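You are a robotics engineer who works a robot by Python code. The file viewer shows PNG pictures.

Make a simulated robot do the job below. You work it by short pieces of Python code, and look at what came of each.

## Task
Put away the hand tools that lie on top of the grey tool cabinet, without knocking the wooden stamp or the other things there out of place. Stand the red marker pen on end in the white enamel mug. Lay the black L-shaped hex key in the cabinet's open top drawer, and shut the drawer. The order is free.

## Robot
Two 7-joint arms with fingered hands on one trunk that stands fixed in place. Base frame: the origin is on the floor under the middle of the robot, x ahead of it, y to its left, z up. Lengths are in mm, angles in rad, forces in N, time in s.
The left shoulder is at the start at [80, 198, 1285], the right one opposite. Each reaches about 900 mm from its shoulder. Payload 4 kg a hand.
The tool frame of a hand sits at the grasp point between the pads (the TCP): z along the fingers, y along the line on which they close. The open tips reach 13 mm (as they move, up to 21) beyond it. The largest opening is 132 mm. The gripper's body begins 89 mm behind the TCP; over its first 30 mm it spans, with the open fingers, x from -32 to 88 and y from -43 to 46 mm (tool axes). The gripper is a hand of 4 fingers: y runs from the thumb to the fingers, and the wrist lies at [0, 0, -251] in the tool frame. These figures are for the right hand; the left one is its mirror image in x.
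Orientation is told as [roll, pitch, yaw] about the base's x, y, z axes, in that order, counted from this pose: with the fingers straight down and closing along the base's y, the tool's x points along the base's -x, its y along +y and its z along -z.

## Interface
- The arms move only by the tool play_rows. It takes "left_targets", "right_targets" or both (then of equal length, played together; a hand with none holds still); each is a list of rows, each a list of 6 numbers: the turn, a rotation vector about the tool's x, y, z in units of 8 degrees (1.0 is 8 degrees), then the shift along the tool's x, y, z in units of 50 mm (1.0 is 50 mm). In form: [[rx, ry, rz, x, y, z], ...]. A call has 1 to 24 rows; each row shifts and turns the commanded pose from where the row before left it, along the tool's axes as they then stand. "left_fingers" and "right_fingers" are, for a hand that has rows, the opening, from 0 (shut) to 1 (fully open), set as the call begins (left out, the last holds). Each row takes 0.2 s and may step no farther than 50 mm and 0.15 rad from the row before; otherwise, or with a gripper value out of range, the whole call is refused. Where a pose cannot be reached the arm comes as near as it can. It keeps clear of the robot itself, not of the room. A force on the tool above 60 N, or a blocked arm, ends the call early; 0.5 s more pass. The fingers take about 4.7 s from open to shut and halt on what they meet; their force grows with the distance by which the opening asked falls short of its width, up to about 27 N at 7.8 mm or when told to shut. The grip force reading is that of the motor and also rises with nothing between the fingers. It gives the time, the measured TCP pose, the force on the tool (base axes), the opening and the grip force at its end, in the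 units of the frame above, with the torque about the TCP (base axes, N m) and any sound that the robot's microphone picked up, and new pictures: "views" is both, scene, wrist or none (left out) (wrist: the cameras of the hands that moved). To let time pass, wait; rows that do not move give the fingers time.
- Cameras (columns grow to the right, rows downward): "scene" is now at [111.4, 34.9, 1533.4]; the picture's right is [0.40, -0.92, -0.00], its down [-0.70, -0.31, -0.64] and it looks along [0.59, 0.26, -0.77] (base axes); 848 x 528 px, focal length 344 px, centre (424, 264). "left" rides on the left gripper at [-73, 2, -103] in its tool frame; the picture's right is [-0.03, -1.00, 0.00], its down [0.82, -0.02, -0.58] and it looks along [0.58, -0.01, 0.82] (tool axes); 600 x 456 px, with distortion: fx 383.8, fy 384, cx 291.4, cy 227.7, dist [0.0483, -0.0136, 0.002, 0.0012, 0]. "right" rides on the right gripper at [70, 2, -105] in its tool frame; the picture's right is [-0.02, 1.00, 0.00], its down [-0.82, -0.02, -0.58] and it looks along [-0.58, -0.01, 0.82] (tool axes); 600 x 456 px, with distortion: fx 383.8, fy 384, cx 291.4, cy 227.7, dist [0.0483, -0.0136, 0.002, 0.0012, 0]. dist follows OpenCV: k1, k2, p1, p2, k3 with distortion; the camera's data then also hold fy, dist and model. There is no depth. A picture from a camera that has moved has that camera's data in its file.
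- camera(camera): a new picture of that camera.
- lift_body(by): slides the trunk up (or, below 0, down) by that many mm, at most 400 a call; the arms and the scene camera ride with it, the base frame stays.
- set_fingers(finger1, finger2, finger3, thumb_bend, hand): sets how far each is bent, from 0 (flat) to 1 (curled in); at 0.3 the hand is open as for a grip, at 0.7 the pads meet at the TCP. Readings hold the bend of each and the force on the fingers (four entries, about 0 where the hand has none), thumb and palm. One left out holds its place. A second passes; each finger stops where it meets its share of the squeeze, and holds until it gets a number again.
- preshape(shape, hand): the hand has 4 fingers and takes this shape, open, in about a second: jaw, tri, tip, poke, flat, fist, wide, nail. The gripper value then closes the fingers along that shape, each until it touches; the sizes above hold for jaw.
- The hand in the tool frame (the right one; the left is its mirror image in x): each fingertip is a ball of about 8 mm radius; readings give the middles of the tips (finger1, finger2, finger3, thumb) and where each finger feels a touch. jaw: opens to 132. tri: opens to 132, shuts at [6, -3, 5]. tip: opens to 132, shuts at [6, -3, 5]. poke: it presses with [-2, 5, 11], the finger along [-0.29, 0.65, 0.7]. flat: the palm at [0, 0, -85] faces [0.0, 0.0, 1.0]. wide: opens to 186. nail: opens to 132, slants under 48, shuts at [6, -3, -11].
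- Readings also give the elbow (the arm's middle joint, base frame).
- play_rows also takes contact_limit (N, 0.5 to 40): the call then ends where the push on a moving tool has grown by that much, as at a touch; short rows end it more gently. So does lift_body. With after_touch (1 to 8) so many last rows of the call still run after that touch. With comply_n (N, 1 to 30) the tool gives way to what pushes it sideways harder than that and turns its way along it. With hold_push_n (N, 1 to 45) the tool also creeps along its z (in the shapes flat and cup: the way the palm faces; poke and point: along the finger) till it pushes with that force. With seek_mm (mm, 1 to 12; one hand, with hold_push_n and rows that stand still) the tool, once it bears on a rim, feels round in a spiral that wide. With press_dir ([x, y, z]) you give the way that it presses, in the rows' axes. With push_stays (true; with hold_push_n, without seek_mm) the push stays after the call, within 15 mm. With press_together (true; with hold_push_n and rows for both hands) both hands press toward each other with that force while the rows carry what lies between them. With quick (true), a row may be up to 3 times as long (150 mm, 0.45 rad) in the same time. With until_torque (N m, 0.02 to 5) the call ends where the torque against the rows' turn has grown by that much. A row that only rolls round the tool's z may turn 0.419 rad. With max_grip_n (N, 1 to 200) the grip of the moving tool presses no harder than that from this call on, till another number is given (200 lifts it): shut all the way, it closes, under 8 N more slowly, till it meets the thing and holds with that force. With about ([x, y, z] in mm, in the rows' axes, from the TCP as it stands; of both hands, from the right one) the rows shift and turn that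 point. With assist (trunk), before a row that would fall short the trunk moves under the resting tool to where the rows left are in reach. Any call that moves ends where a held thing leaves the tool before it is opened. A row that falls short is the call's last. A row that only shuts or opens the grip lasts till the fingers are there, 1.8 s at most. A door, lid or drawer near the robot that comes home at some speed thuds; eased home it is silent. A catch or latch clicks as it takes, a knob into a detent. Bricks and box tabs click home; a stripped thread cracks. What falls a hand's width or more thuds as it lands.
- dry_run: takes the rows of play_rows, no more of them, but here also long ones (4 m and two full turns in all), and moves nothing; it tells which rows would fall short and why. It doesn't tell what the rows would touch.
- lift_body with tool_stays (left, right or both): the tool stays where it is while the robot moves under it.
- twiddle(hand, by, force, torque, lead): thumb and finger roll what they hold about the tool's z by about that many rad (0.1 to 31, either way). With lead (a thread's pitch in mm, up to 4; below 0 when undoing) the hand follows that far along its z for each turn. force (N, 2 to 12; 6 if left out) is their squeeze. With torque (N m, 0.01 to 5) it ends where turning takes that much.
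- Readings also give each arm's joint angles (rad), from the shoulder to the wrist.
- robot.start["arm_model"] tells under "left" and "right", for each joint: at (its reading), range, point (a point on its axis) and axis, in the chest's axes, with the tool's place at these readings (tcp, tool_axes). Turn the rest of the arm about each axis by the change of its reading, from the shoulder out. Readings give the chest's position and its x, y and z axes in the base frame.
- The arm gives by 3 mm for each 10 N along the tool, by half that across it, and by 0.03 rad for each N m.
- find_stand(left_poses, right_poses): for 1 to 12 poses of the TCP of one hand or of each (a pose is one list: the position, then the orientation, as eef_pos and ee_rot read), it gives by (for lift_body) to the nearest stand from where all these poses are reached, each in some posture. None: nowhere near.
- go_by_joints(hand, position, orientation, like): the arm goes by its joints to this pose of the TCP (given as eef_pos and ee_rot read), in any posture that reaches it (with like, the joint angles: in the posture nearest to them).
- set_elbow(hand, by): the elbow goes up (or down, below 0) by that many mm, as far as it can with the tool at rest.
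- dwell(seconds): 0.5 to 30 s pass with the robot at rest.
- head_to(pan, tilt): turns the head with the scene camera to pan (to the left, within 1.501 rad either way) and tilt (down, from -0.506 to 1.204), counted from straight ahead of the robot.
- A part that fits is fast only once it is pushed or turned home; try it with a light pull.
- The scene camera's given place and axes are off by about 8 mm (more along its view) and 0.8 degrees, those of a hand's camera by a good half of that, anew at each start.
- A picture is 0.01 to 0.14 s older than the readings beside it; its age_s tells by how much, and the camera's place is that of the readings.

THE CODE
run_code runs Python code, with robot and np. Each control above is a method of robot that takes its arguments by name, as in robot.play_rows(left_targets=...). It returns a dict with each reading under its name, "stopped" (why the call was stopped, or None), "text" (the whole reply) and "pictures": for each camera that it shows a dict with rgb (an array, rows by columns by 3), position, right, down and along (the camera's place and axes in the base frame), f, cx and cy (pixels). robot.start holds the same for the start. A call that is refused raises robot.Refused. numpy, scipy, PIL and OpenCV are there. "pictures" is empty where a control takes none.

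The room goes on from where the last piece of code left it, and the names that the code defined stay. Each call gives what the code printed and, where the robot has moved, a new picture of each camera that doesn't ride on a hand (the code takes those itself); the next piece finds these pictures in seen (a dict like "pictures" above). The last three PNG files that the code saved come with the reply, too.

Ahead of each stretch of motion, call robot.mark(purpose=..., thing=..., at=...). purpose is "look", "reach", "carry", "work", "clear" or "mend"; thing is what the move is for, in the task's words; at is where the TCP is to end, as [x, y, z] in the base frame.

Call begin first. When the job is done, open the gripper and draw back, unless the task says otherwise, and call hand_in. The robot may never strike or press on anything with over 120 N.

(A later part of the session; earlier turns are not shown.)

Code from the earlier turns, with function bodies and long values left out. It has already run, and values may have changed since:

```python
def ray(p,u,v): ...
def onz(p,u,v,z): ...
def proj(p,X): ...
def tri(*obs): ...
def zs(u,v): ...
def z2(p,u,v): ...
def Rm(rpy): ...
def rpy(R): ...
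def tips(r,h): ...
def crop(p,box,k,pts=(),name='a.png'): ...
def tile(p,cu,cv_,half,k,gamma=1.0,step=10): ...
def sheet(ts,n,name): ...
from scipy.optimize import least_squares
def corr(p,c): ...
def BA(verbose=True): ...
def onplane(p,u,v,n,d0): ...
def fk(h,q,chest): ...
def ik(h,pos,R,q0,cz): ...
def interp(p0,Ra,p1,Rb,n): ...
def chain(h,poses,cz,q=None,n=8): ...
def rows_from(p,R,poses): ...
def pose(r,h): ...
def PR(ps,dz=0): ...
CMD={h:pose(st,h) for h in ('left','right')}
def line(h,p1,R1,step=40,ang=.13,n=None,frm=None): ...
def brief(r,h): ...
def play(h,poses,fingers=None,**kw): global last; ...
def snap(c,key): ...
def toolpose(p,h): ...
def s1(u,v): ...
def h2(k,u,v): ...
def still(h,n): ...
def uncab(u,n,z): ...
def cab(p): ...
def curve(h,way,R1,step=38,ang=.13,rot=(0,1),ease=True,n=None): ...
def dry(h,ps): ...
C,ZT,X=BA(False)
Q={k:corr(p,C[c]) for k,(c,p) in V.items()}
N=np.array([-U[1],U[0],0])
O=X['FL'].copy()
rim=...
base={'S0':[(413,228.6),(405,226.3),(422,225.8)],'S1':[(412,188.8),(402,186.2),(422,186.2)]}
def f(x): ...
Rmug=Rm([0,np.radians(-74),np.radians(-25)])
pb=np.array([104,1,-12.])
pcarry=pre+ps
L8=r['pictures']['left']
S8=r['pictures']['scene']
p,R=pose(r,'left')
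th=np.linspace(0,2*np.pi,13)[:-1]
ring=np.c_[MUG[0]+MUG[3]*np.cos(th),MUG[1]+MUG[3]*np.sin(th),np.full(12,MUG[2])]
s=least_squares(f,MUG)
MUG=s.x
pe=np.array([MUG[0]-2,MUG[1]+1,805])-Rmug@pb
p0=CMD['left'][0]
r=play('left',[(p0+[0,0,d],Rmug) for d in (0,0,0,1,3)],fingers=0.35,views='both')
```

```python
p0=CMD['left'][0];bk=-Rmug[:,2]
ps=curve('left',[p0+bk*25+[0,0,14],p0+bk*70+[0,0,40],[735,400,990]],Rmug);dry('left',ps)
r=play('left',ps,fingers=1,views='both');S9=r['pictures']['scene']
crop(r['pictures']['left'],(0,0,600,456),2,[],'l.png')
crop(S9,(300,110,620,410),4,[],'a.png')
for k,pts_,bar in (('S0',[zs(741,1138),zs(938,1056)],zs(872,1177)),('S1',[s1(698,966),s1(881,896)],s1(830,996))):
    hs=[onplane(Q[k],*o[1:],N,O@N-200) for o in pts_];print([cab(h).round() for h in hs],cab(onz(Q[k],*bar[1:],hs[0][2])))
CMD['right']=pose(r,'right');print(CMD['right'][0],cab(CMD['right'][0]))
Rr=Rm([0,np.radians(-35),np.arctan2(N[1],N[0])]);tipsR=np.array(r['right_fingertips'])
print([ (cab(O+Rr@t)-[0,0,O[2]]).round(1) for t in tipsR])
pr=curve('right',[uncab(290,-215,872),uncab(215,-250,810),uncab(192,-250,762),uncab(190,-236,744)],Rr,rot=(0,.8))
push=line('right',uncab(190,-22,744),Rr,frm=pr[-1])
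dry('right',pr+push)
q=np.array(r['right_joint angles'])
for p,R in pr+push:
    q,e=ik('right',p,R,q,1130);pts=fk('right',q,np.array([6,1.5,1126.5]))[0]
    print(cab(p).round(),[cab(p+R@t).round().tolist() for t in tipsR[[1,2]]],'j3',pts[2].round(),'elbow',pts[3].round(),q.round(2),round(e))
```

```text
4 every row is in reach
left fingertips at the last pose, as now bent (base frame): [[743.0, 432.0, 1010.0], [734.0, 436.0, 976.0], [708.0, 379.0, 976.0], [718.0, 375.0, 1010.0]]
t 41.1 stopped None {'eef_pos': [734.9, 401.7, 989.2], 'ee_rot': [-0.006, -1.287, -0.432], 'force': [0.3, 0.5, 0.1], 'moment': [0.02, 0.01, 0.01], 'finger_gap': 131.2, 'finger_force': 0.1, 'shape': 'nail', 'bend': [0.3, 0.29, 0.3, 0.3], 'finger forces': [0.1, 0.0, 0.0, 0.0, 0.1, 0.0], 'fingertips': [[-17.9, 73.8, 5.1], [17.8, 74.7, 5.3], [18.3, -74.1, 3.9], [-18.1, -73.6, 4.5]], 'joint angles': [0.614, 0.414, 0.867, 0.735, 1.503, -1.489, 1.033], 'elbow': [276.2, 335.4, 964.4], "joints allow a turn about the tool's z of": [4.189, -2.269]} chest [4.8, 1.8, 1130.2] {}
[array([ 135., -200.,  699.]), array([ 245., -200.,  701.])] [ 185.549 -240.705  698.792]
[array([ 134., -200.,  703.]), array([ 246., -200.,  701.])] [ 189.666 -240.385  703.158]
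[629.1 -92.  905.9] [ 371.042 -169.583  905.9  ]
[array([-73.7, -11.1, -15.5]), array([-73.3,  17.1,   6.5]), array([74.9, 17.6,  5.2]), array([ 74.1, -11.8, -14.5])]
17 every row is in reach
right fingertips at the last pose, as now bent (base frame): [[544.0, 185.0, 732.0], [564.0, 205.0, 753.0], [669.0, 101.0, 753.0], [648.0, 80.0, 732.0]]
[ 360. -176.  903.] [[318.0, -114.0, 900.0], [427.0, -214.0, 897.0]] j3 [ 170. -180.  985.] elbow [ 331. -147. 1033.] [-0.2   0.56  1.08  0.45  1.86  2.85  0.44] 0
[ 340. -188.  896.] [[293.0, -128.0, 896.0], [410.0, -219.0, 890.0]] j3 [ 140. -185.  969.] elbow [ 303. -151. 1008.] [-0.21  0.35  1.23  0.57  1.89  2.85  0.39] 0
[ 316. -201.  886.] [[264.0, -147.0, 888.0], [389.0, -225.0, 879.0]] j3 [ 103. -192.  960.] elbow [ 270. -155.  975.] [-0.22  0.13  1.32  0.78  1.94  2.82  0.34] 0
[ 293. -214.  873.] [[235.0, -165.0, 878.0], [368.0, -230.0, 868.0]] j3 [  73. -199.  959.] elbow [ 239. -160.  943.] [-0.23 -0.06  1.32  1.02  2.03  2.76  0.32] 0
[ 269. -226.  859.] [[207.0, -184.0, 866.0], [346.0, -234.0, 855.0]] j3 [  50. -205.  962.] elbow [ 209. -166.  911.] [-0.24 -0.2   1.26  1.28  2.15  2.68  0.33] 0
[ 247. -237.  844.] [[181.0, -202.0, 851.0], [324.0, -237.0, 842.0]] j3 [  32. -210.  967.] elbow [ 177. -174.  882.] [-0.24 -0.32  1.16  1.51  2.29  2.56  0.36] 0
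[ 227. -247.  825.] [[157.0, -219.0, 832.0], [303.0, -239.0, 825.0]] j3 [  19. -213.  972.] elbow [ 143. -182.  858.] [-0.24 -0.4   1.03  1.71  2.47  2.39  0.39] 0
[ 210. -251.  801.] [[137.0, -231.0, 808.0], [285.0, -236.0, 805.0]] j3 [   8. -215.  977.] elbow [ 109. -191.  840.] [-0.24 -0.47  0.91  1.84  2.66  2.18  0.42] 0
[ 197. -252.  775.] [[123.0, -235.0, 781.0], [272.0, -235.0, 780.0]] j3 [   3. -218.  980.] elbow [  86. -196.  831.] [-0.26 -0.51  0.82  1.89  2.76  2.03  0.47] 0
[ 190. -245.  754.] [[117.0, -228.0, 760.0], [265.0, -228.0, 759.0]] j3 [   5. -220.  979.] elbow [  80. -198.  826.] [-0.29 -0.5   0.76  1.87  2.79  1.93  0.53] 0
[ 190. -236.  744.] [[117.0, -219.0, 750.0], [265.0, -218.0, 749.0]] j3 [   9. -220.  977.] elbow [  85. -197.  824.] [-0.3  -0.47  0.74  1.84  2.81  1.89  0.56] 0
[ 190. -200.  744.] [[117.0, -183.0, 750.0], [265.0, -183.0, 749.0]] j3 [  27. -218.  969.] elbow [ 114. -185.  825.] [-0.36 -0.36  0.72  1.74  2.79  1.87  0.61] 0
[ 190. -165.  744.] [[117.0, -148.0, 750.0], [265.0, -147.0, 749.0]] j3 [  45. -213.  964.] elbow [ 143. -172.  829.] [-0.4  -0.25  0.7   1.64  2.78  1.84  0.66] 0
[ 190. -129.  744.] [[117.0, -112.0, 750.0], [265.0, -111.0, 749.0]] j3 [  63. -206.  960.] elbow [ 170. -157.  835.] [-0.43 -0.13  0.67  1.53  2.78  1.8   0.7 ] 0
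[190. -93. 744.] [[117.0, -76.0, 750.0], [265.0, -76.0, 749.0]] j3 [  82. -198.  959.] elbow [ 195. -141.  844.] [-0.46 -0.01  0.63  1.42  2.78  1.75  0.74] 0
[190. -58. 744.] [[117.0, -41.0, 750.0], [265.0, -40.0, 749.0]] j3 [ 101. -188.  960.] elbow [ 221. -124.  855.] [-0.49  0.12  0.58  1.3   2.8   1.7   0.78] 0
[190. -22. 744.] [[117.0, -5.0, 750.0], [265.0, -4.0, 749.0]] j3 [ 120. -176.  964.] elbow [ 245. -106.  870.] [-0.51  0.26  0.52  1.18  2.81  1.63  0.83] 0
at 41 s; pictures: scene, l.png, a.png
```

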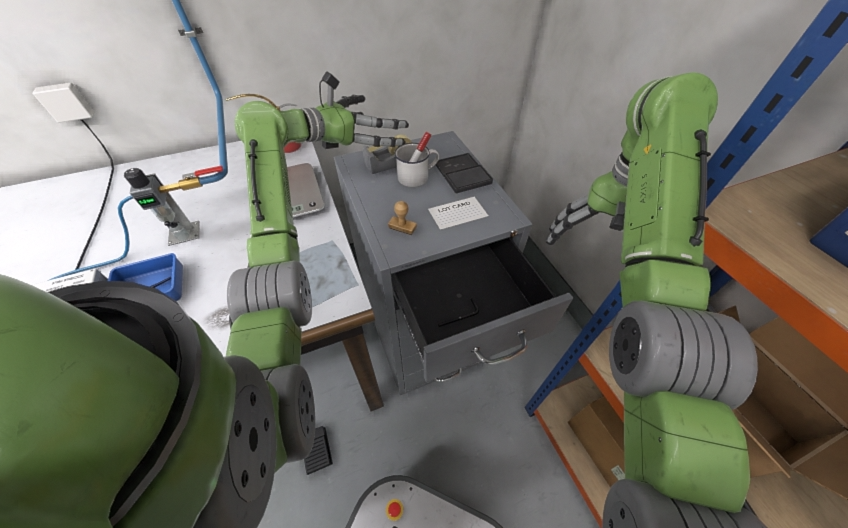

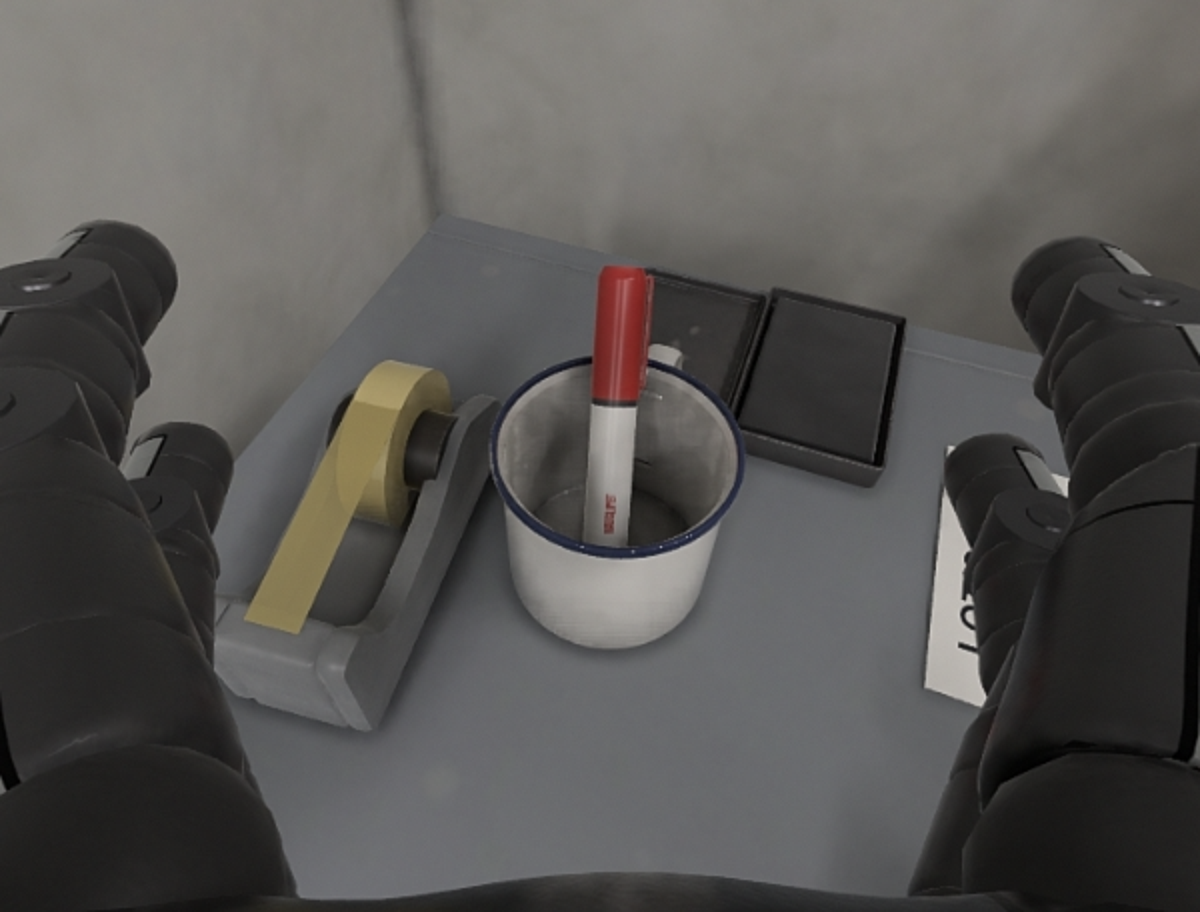

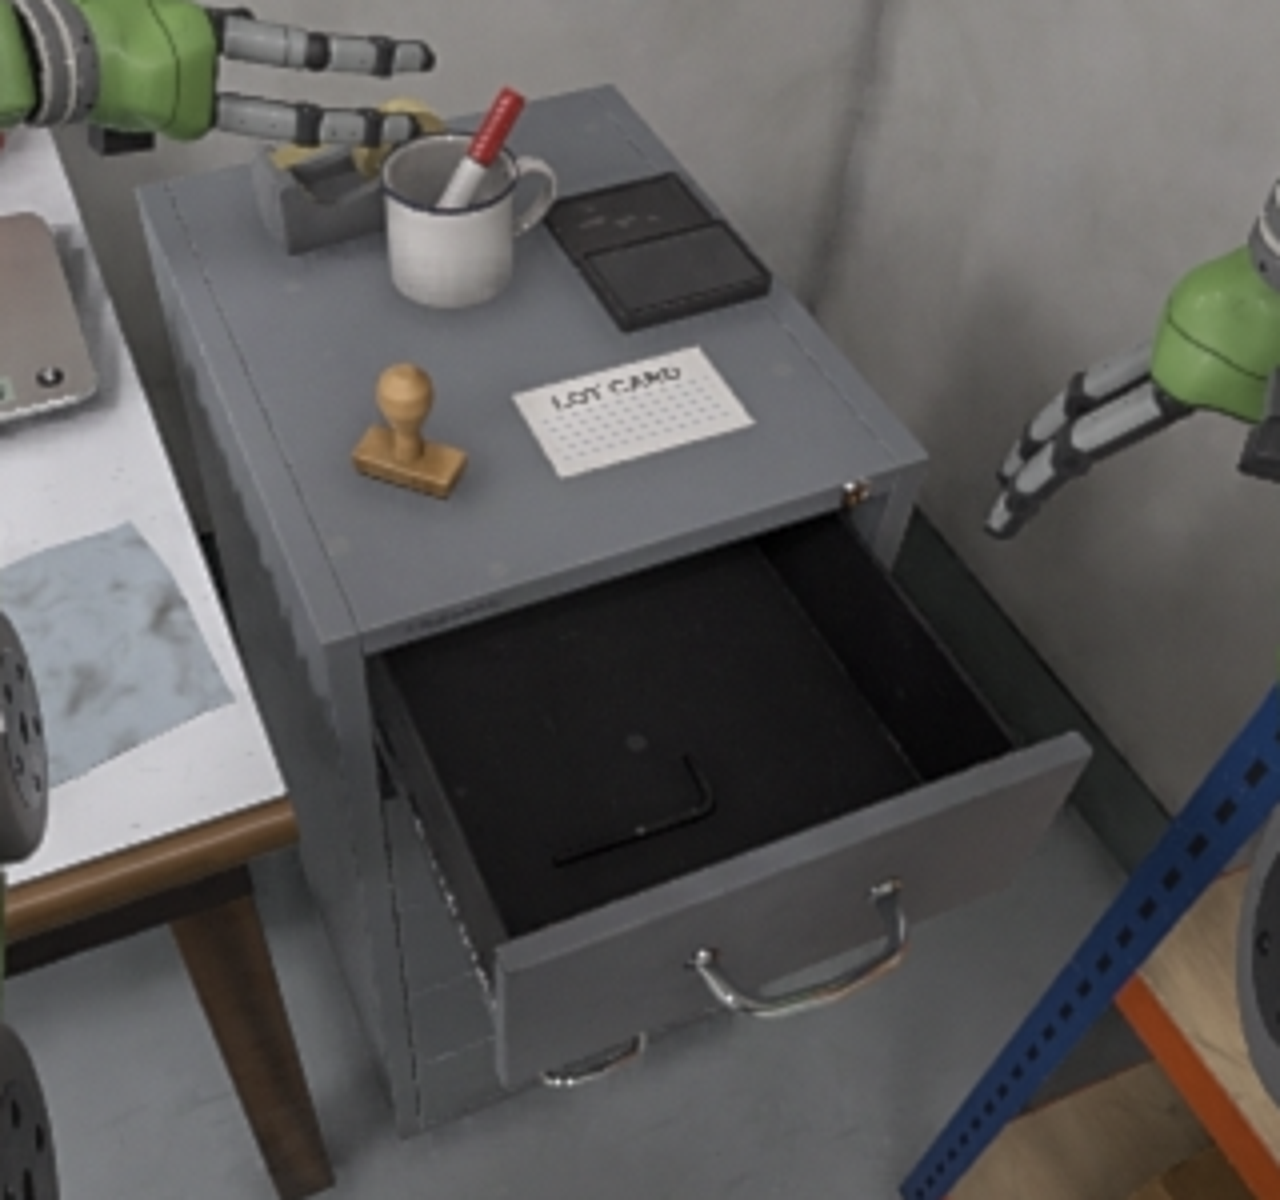

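```python
robot.mark(purpose='reach',thing='top drawer',at=pr[-1][0].round().tolist())
r=play('right',pr,views='wrist');crop(r['pictures']['right'],(0,0,600,456),1,[],'b.png')
if not r['stopped'] and np.linalg.norm(np.array(r['right_eef_pos'])-pr[-1][0])<5:
    robot.mark(purpose='work',thing='top drawer',at=uncab(190,-26,744).round().tolist())
    r=play('right',[(uncab(190,n,744),Rr) for n in (-230,-224,-217,-207,-193,-176,-158,-140,-122,-104,-88,-75,-65,-58)],views='both')
    print(cab(r['right_eef_pos']))
    crop(r['pictures']['right'],(0,0,600,456),2,[],'r.png')
    crop(r['pictures']['scene'],(300,110,620,410),4,[],'a.png')
```

```text
t 44.3 stopped None {'eef_pos': [453.3, -10.8, 746.4], 'ee_rot': [0.0, -0.609, 0.785], 'force': [-0.6, -0.4, 0.6], 'moment': [-0.02, 0.01, 0.02], 'finger_gap': 132.1, 'finger_force': 0.0, 'shape': 'jaw', 'bend': [0.3, 0.3, 0.3, 0.3], 'finger forces': [0.1, 0.0, 0.0, 0.0, 0.0, 0.0], 'fingertips': [[18.0, 73.7, 6.3], [-17.7, 73.3, 4.5], [-17.4, -74.9, 5.8], [18.0, -74.1, 5.1]], 'joint angles': [-0.302, -0.482, 0.745, 1.833, 2.815, 1.869, 0.56], 'elbow': [81.5, -194.5, 830.0], "joints allow a turn about the tool's z of": [2.443, -3.491]} chest [3.2, 1.9, 1132.5] {}
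t 47.6 stopped None {'eef_pos': [578.9, 114.2, 745.7], 'ee_rot': [-0.001, -0.609, 0.789], 'force': [-1.7, -1.4, -0.8], 'moment': [-0.03, 0.0, 0.05], 'finger_gap': 131.6, 'finger_force': 0.1, 'shape': 'jaw', 'bend': [0.3, 0.3, 0.3, 0.3], 'finger forces': [0.0, 1.4, 0.7, 0.0, 0.0, 0.1], 'fingertips': [[18.0, 73.7, 6.3], [-18.0, 74.4, 5.0], [-17.4, -74.9, 5.8], [18.0, -74.1, 5.1]], 'touch': [None, [-23.9, 77.9, 11.2], [-23.7, -76.3, 9.7], None], 'joint angles': [-0.489, 0.105, 0.595, 1.297, 2.8, 1.689, 0.782], 'elbow': [212.3, -127.4, 864.7], "joints allow a turn about the tool's z of": [2.094, -3.84]} chest [3.7, 2.0, 1132.5] {}
[189.547 -59.592 745.7  ]
at 48 s; pictures: scene, b.png, r.png, a.png
```

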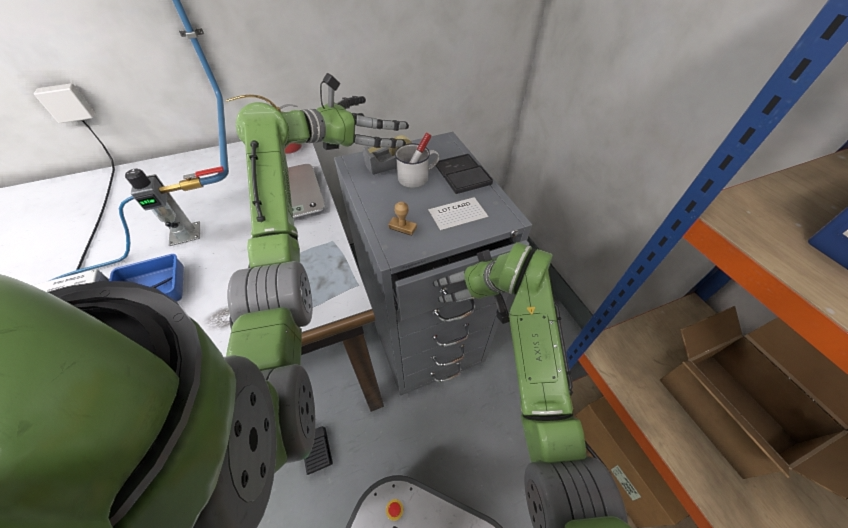

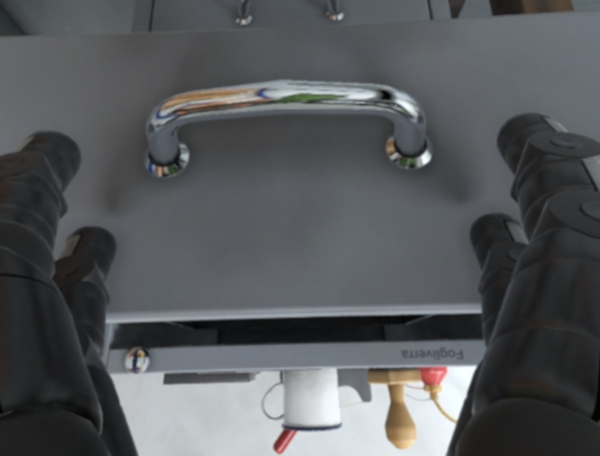

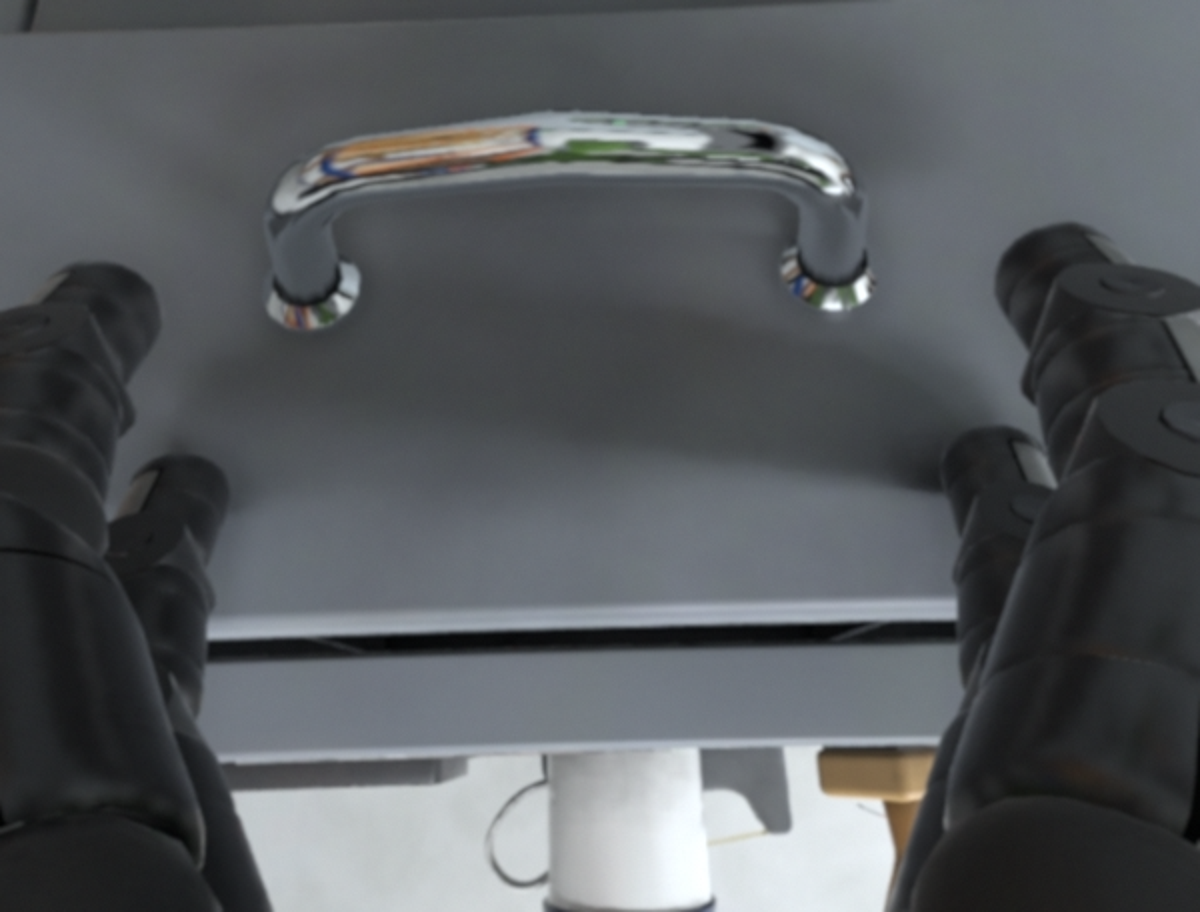

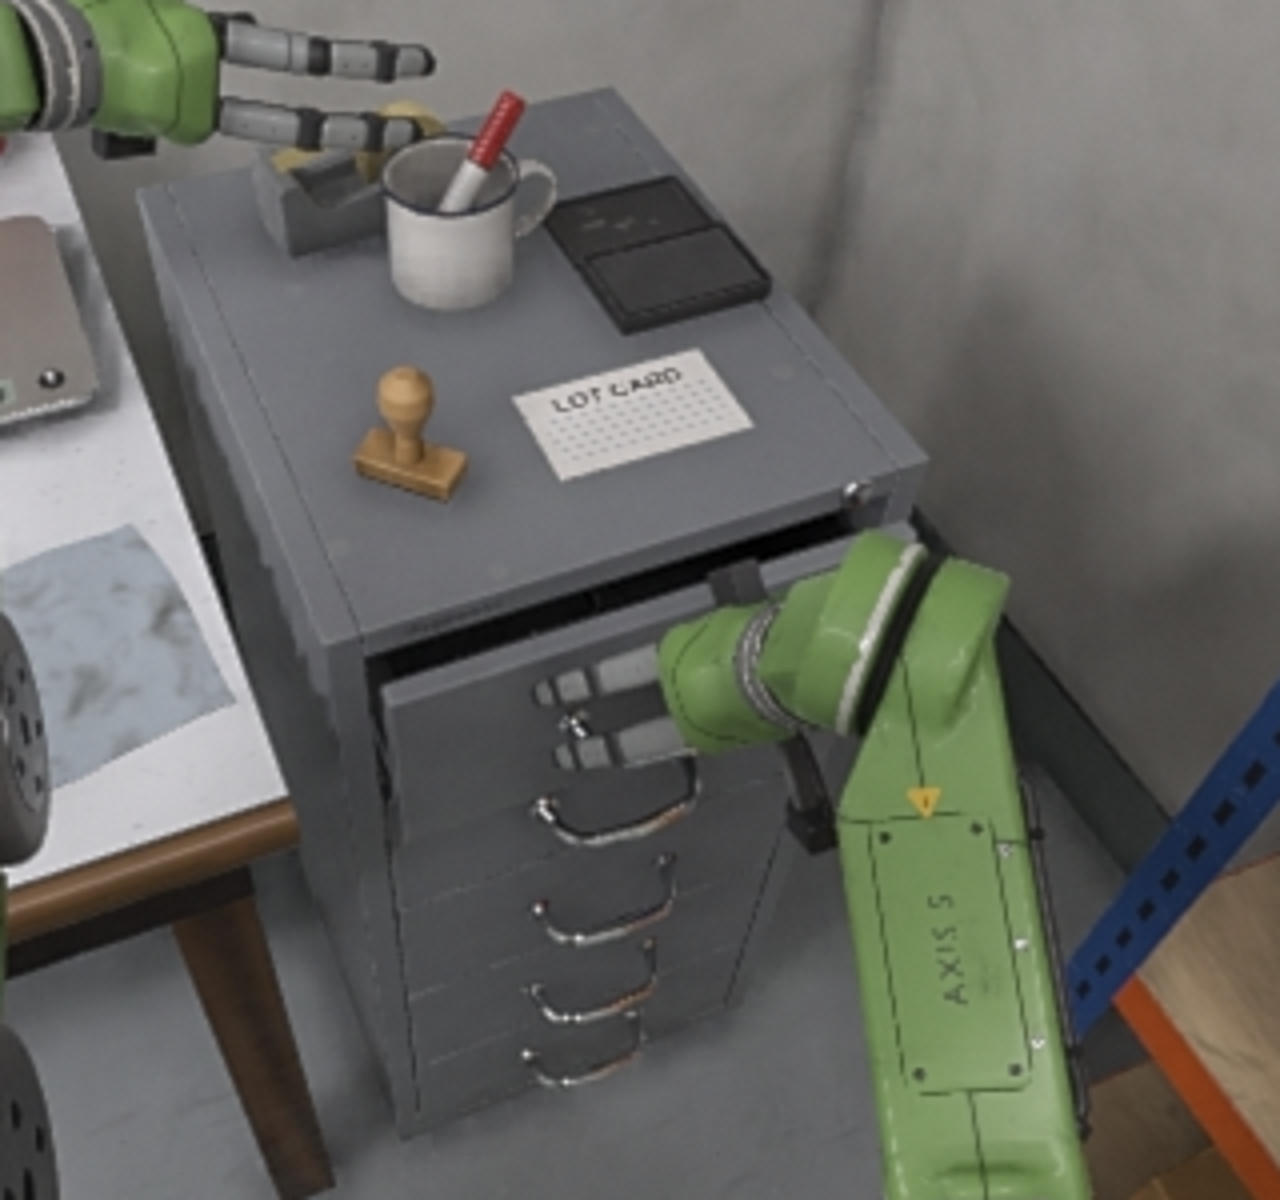

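```python
r=play('right',[(uncab(190,n,744),Rr) for n in (-53,-48,-43,-38,-34,-31,-28,-25.5,-23,-20.5,-18,-15.5)],contact_limit=10,views='both')
print(cab(r['right_eef_pos']));print([l for l in r['text'].split('\n') if not l.startswith(('left','right'))])
crop(r['pictures']['right'],(0,0,600,456),2,[],'r.png')
crop(r['pictures']['scene'],(300,110,620,410),4,[],'a.png')
```

```text
t 50.3 stopped stopped in row 11 (right hand): the force on the tool changed by as much as was asked; the commanded pose now lies on the row's line, as far along as the tool got {'eef_pos': [604.0, 139.9, 745.8], 'ee_rot': [0.0, -0.611, 0.789], 'force': [0.1, -1.9, 0.5], 'moment': [-0.02, 0.01, 0.01], 'finger_gap': 131.7, 'finger_force': 0.0, 'shape': 'jaw', 'bend': [0.3, 0.29, 0.3, 0.3], 'finger forces': [0.0, 1.1, 0.8, 0.0, 0.0, 0.0], 'fingertips': [[18.0, 73.7, 6.3], [-17.3, 75.2, 4.5], [-18.4, -75.5, 4.8], [18.0, -74.1, 5.1]], 'touch': [None, [-24.0, 77.2, 9.3], [-23.8, -78.1, 9.7], None], 'joint angles': [-0.508, 0.237, 0.536, 1.176, 2.817, 1.623, 0.822], 'elbow': [237.5, -109.1, 875.2], "joints allow a turn about the tool's z of": [2.094, -3.84]} chest [3.8, 2.8, 1132.1] {}
[189.06  -23.672 745.8  ]
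['time: 50.3', 'trunk travel left (down, up): [-542.0, 298.0]', 'chest position: [3.8, 2.8, 1132.1]', 'chest axes: [[1.0, 0.0002, -0.0026], [-0.0002, 1.0, -0.0014], [0.0026, 0.0014, 1.0]]', 'head pan, tilt: [0.408, 0.873]', 'heard: click', "stopped in row 11 (right hand): the force on the tool changed by as much as was asked; the commanded pose now lies on the row's line, as far along as the tool got"]
at 50 s; pictures: scene, r.png, a.png
```

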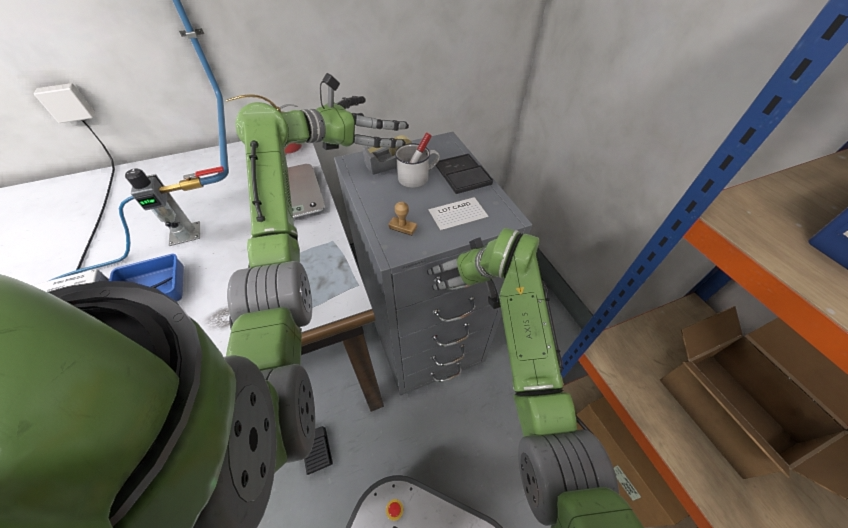

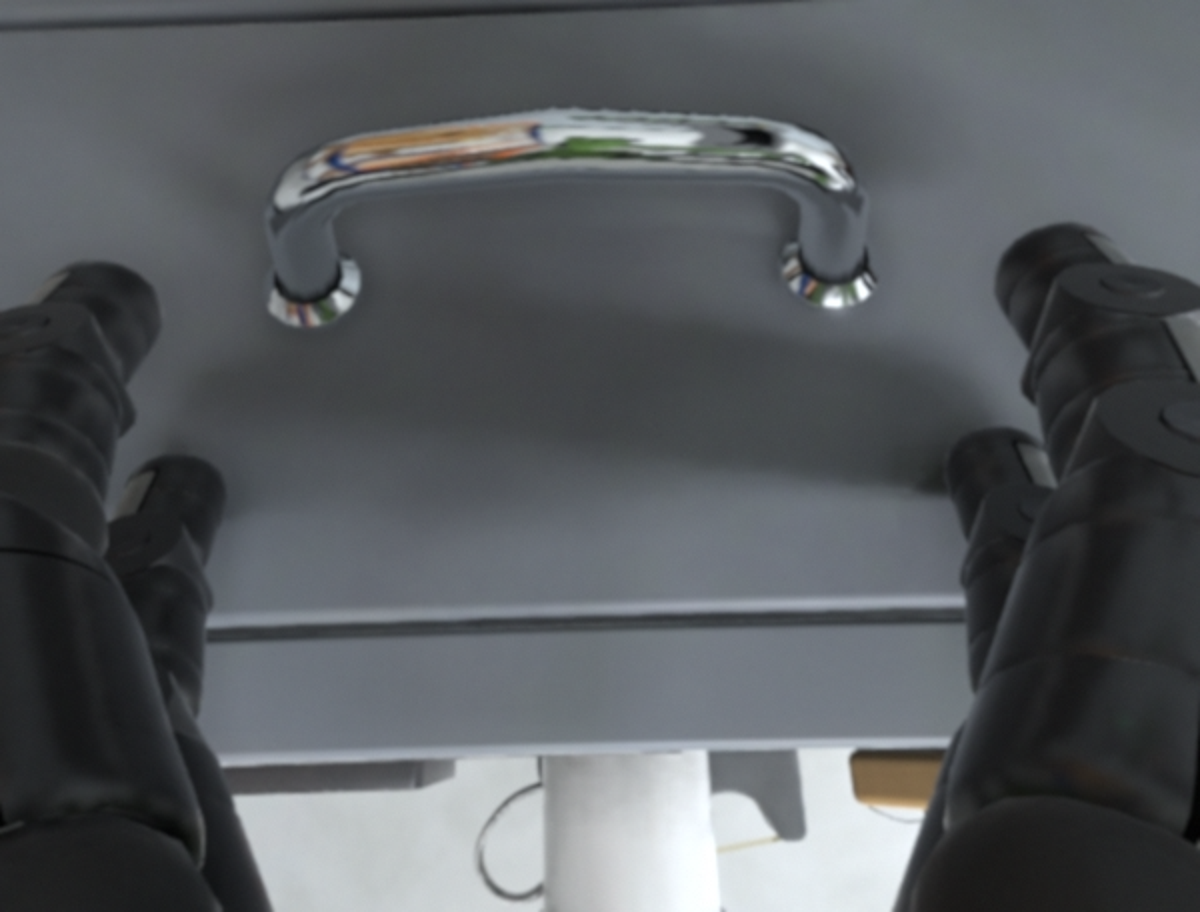

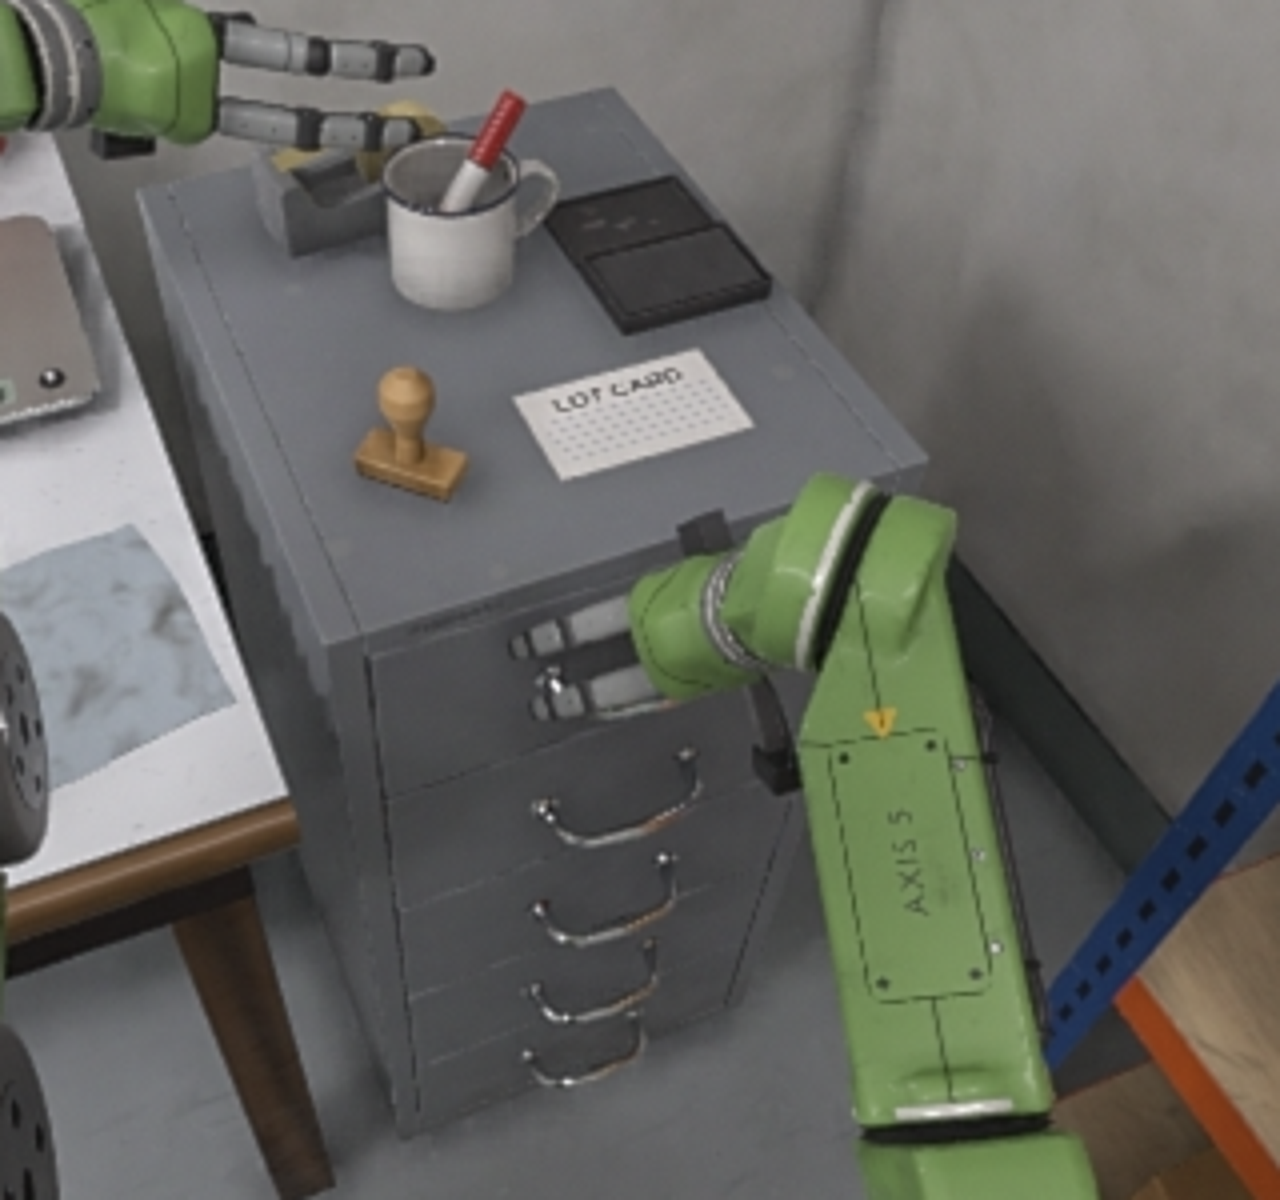

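```python
pe_=uncab(190,-165,805)
robot.mark(purpose='clear',thing='top drawer',at=pe_.round().tolist())
ps=curve('right',[uncab(190,-60,752),pe_],Rr);dry('right',ps)
r=play('right',ps,views='both');Sf=corr(r['pictures']['scene'],C['scene'])
crop(r['pictures']['right'],(0,0,600,456),2,[],'r.png')
crop(Sf,(300,110,620,410),4,[X['card%d'%i] for i in range(4)]+[[619.3,302.3,862]],'a.png')
crop(robot.camera(camera='left')['pictures']['left'],(0,0,600,456),1,[],'l.png')
```

```text
6 every row is in reach
right fingertips at the last pose, as now bent (base frame): [[443.0, 84.0, 792.0], [463.0, 105.0, 812.0], [569.0, -2.0, 812.0], [547.0, -22.0, 791.0]]
t 51.9 stopped None {'eef_pos': [502.6, 39.0, 805.0], 'ee_rot': [-0.001, -0.614, 0.787], 'force': [0.0, 0.0, 0.0], 'moment': [-0.01, 0.01, -0.01], 'finger_gap': 131.2, 'finger_force': 0.0, 'shape': 'jaw', 'bend': [0.3, 0.3, 0.3, 0.3], 'finger forces': [0.0, 0.1, 0.0, 0.1, 0.0, 0.0], 'fingertips': [[18.0, 73.7, 6.3], [-18.2, 73.6, 5.0], [-18.0, -73.7, 4.9], [18.0, -74.1, 5.1]], 'joint angles': [-0.398, -0.237, 0.834, 1.649, 2.674, 2.046, 0.583], 'elbow': [156.8, -164.5, 849.6], "joints allow a turn about the tool's z of": [2.443, -3.665]} chest [2.4, 1.3, 1132.7] {}
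at 52 s; pictures: scene, r.png, a.png, l.png
```

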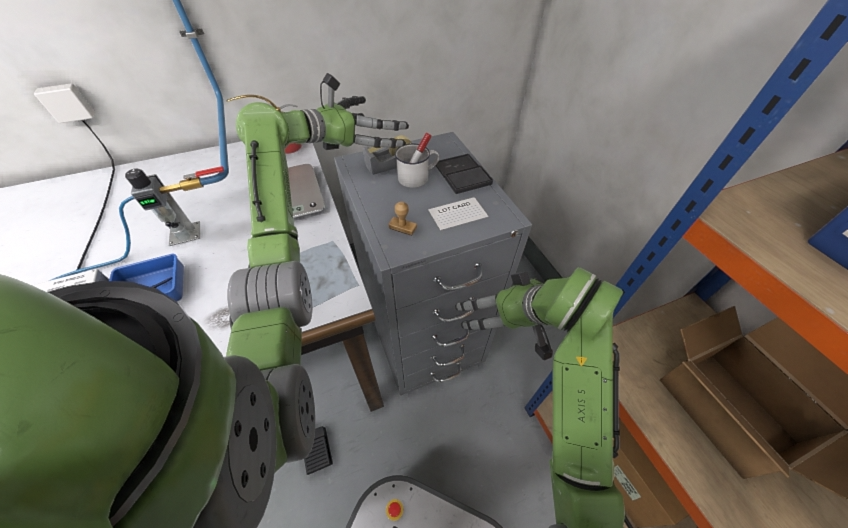

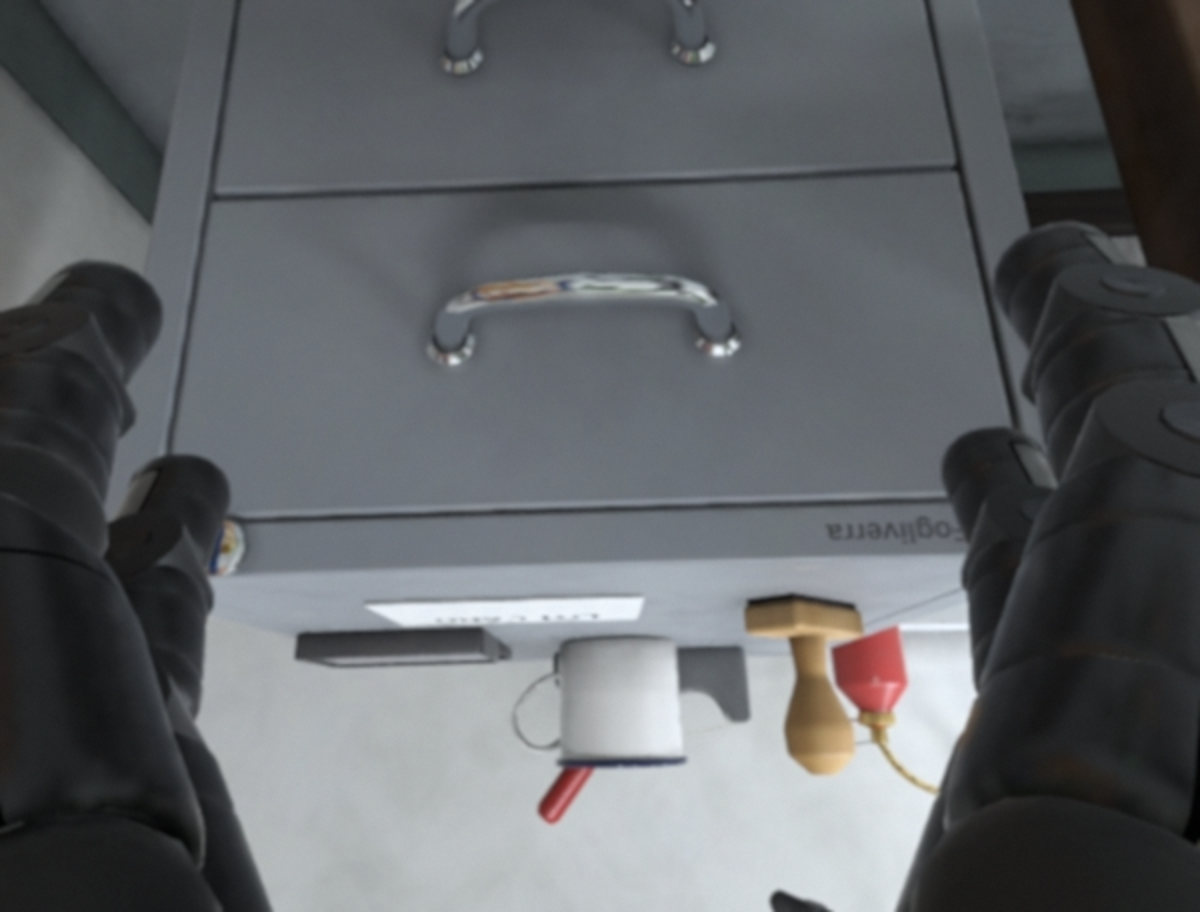

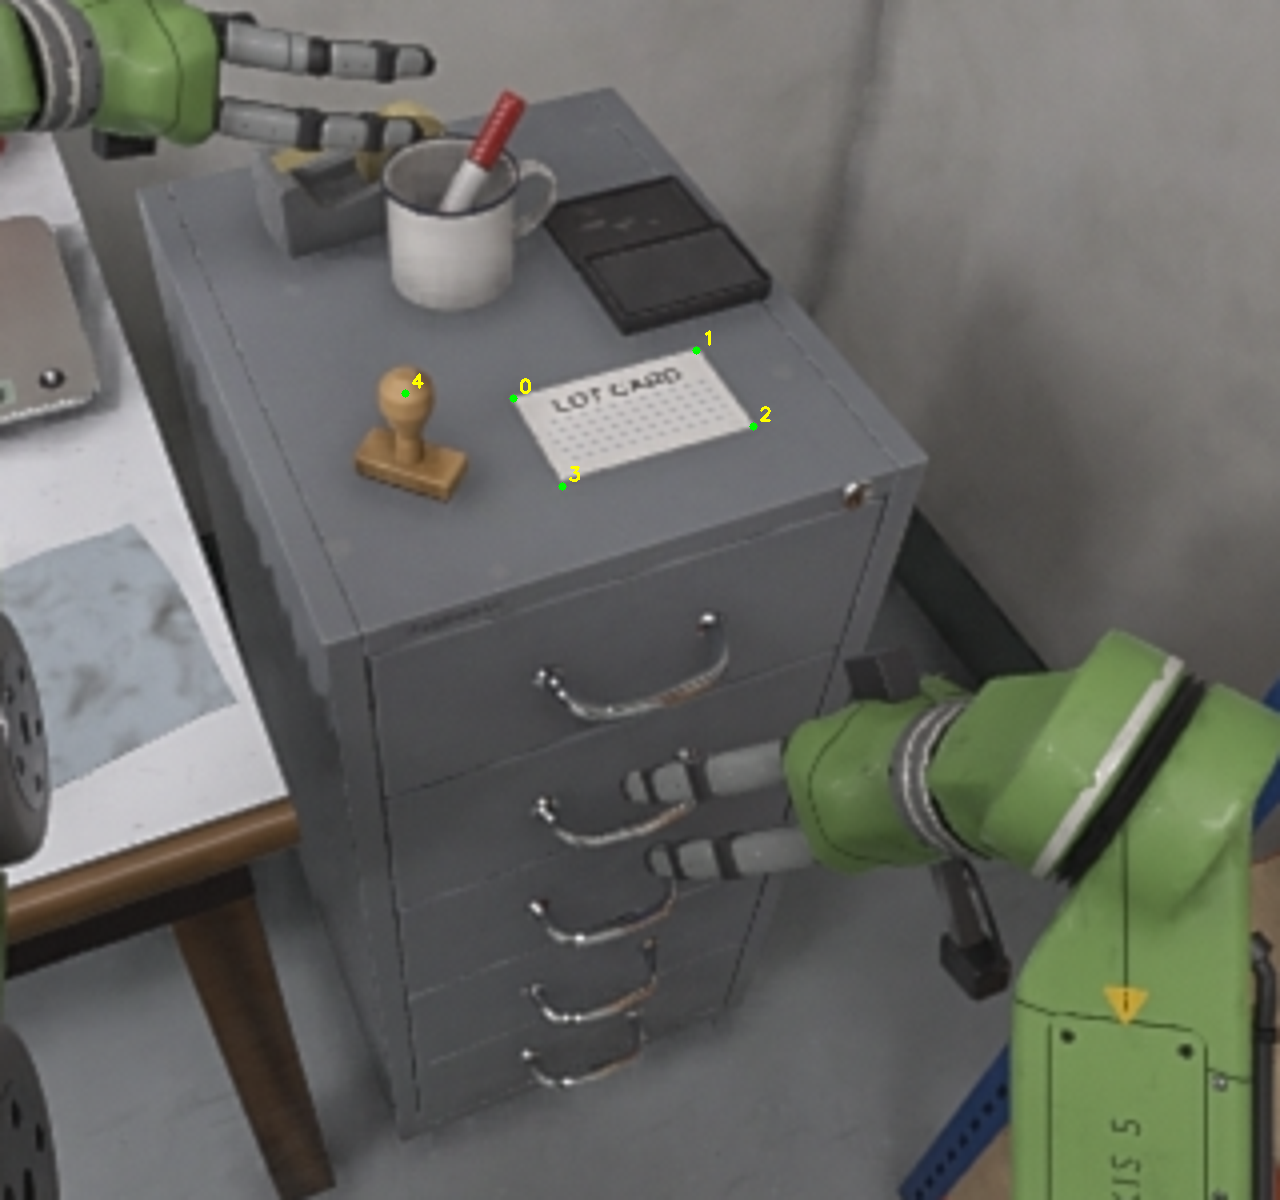

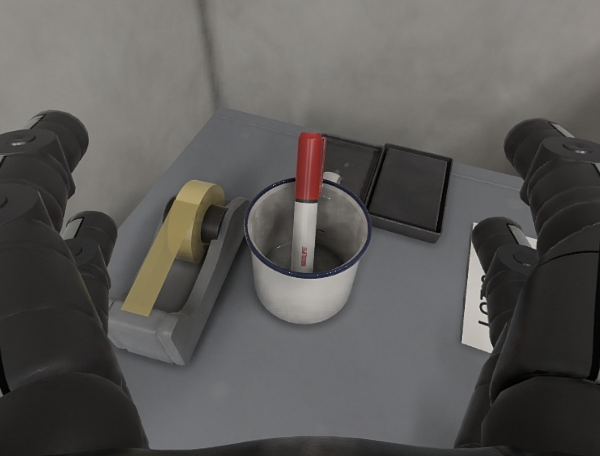

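Request:
hand_in()

```text
Handed in.
```

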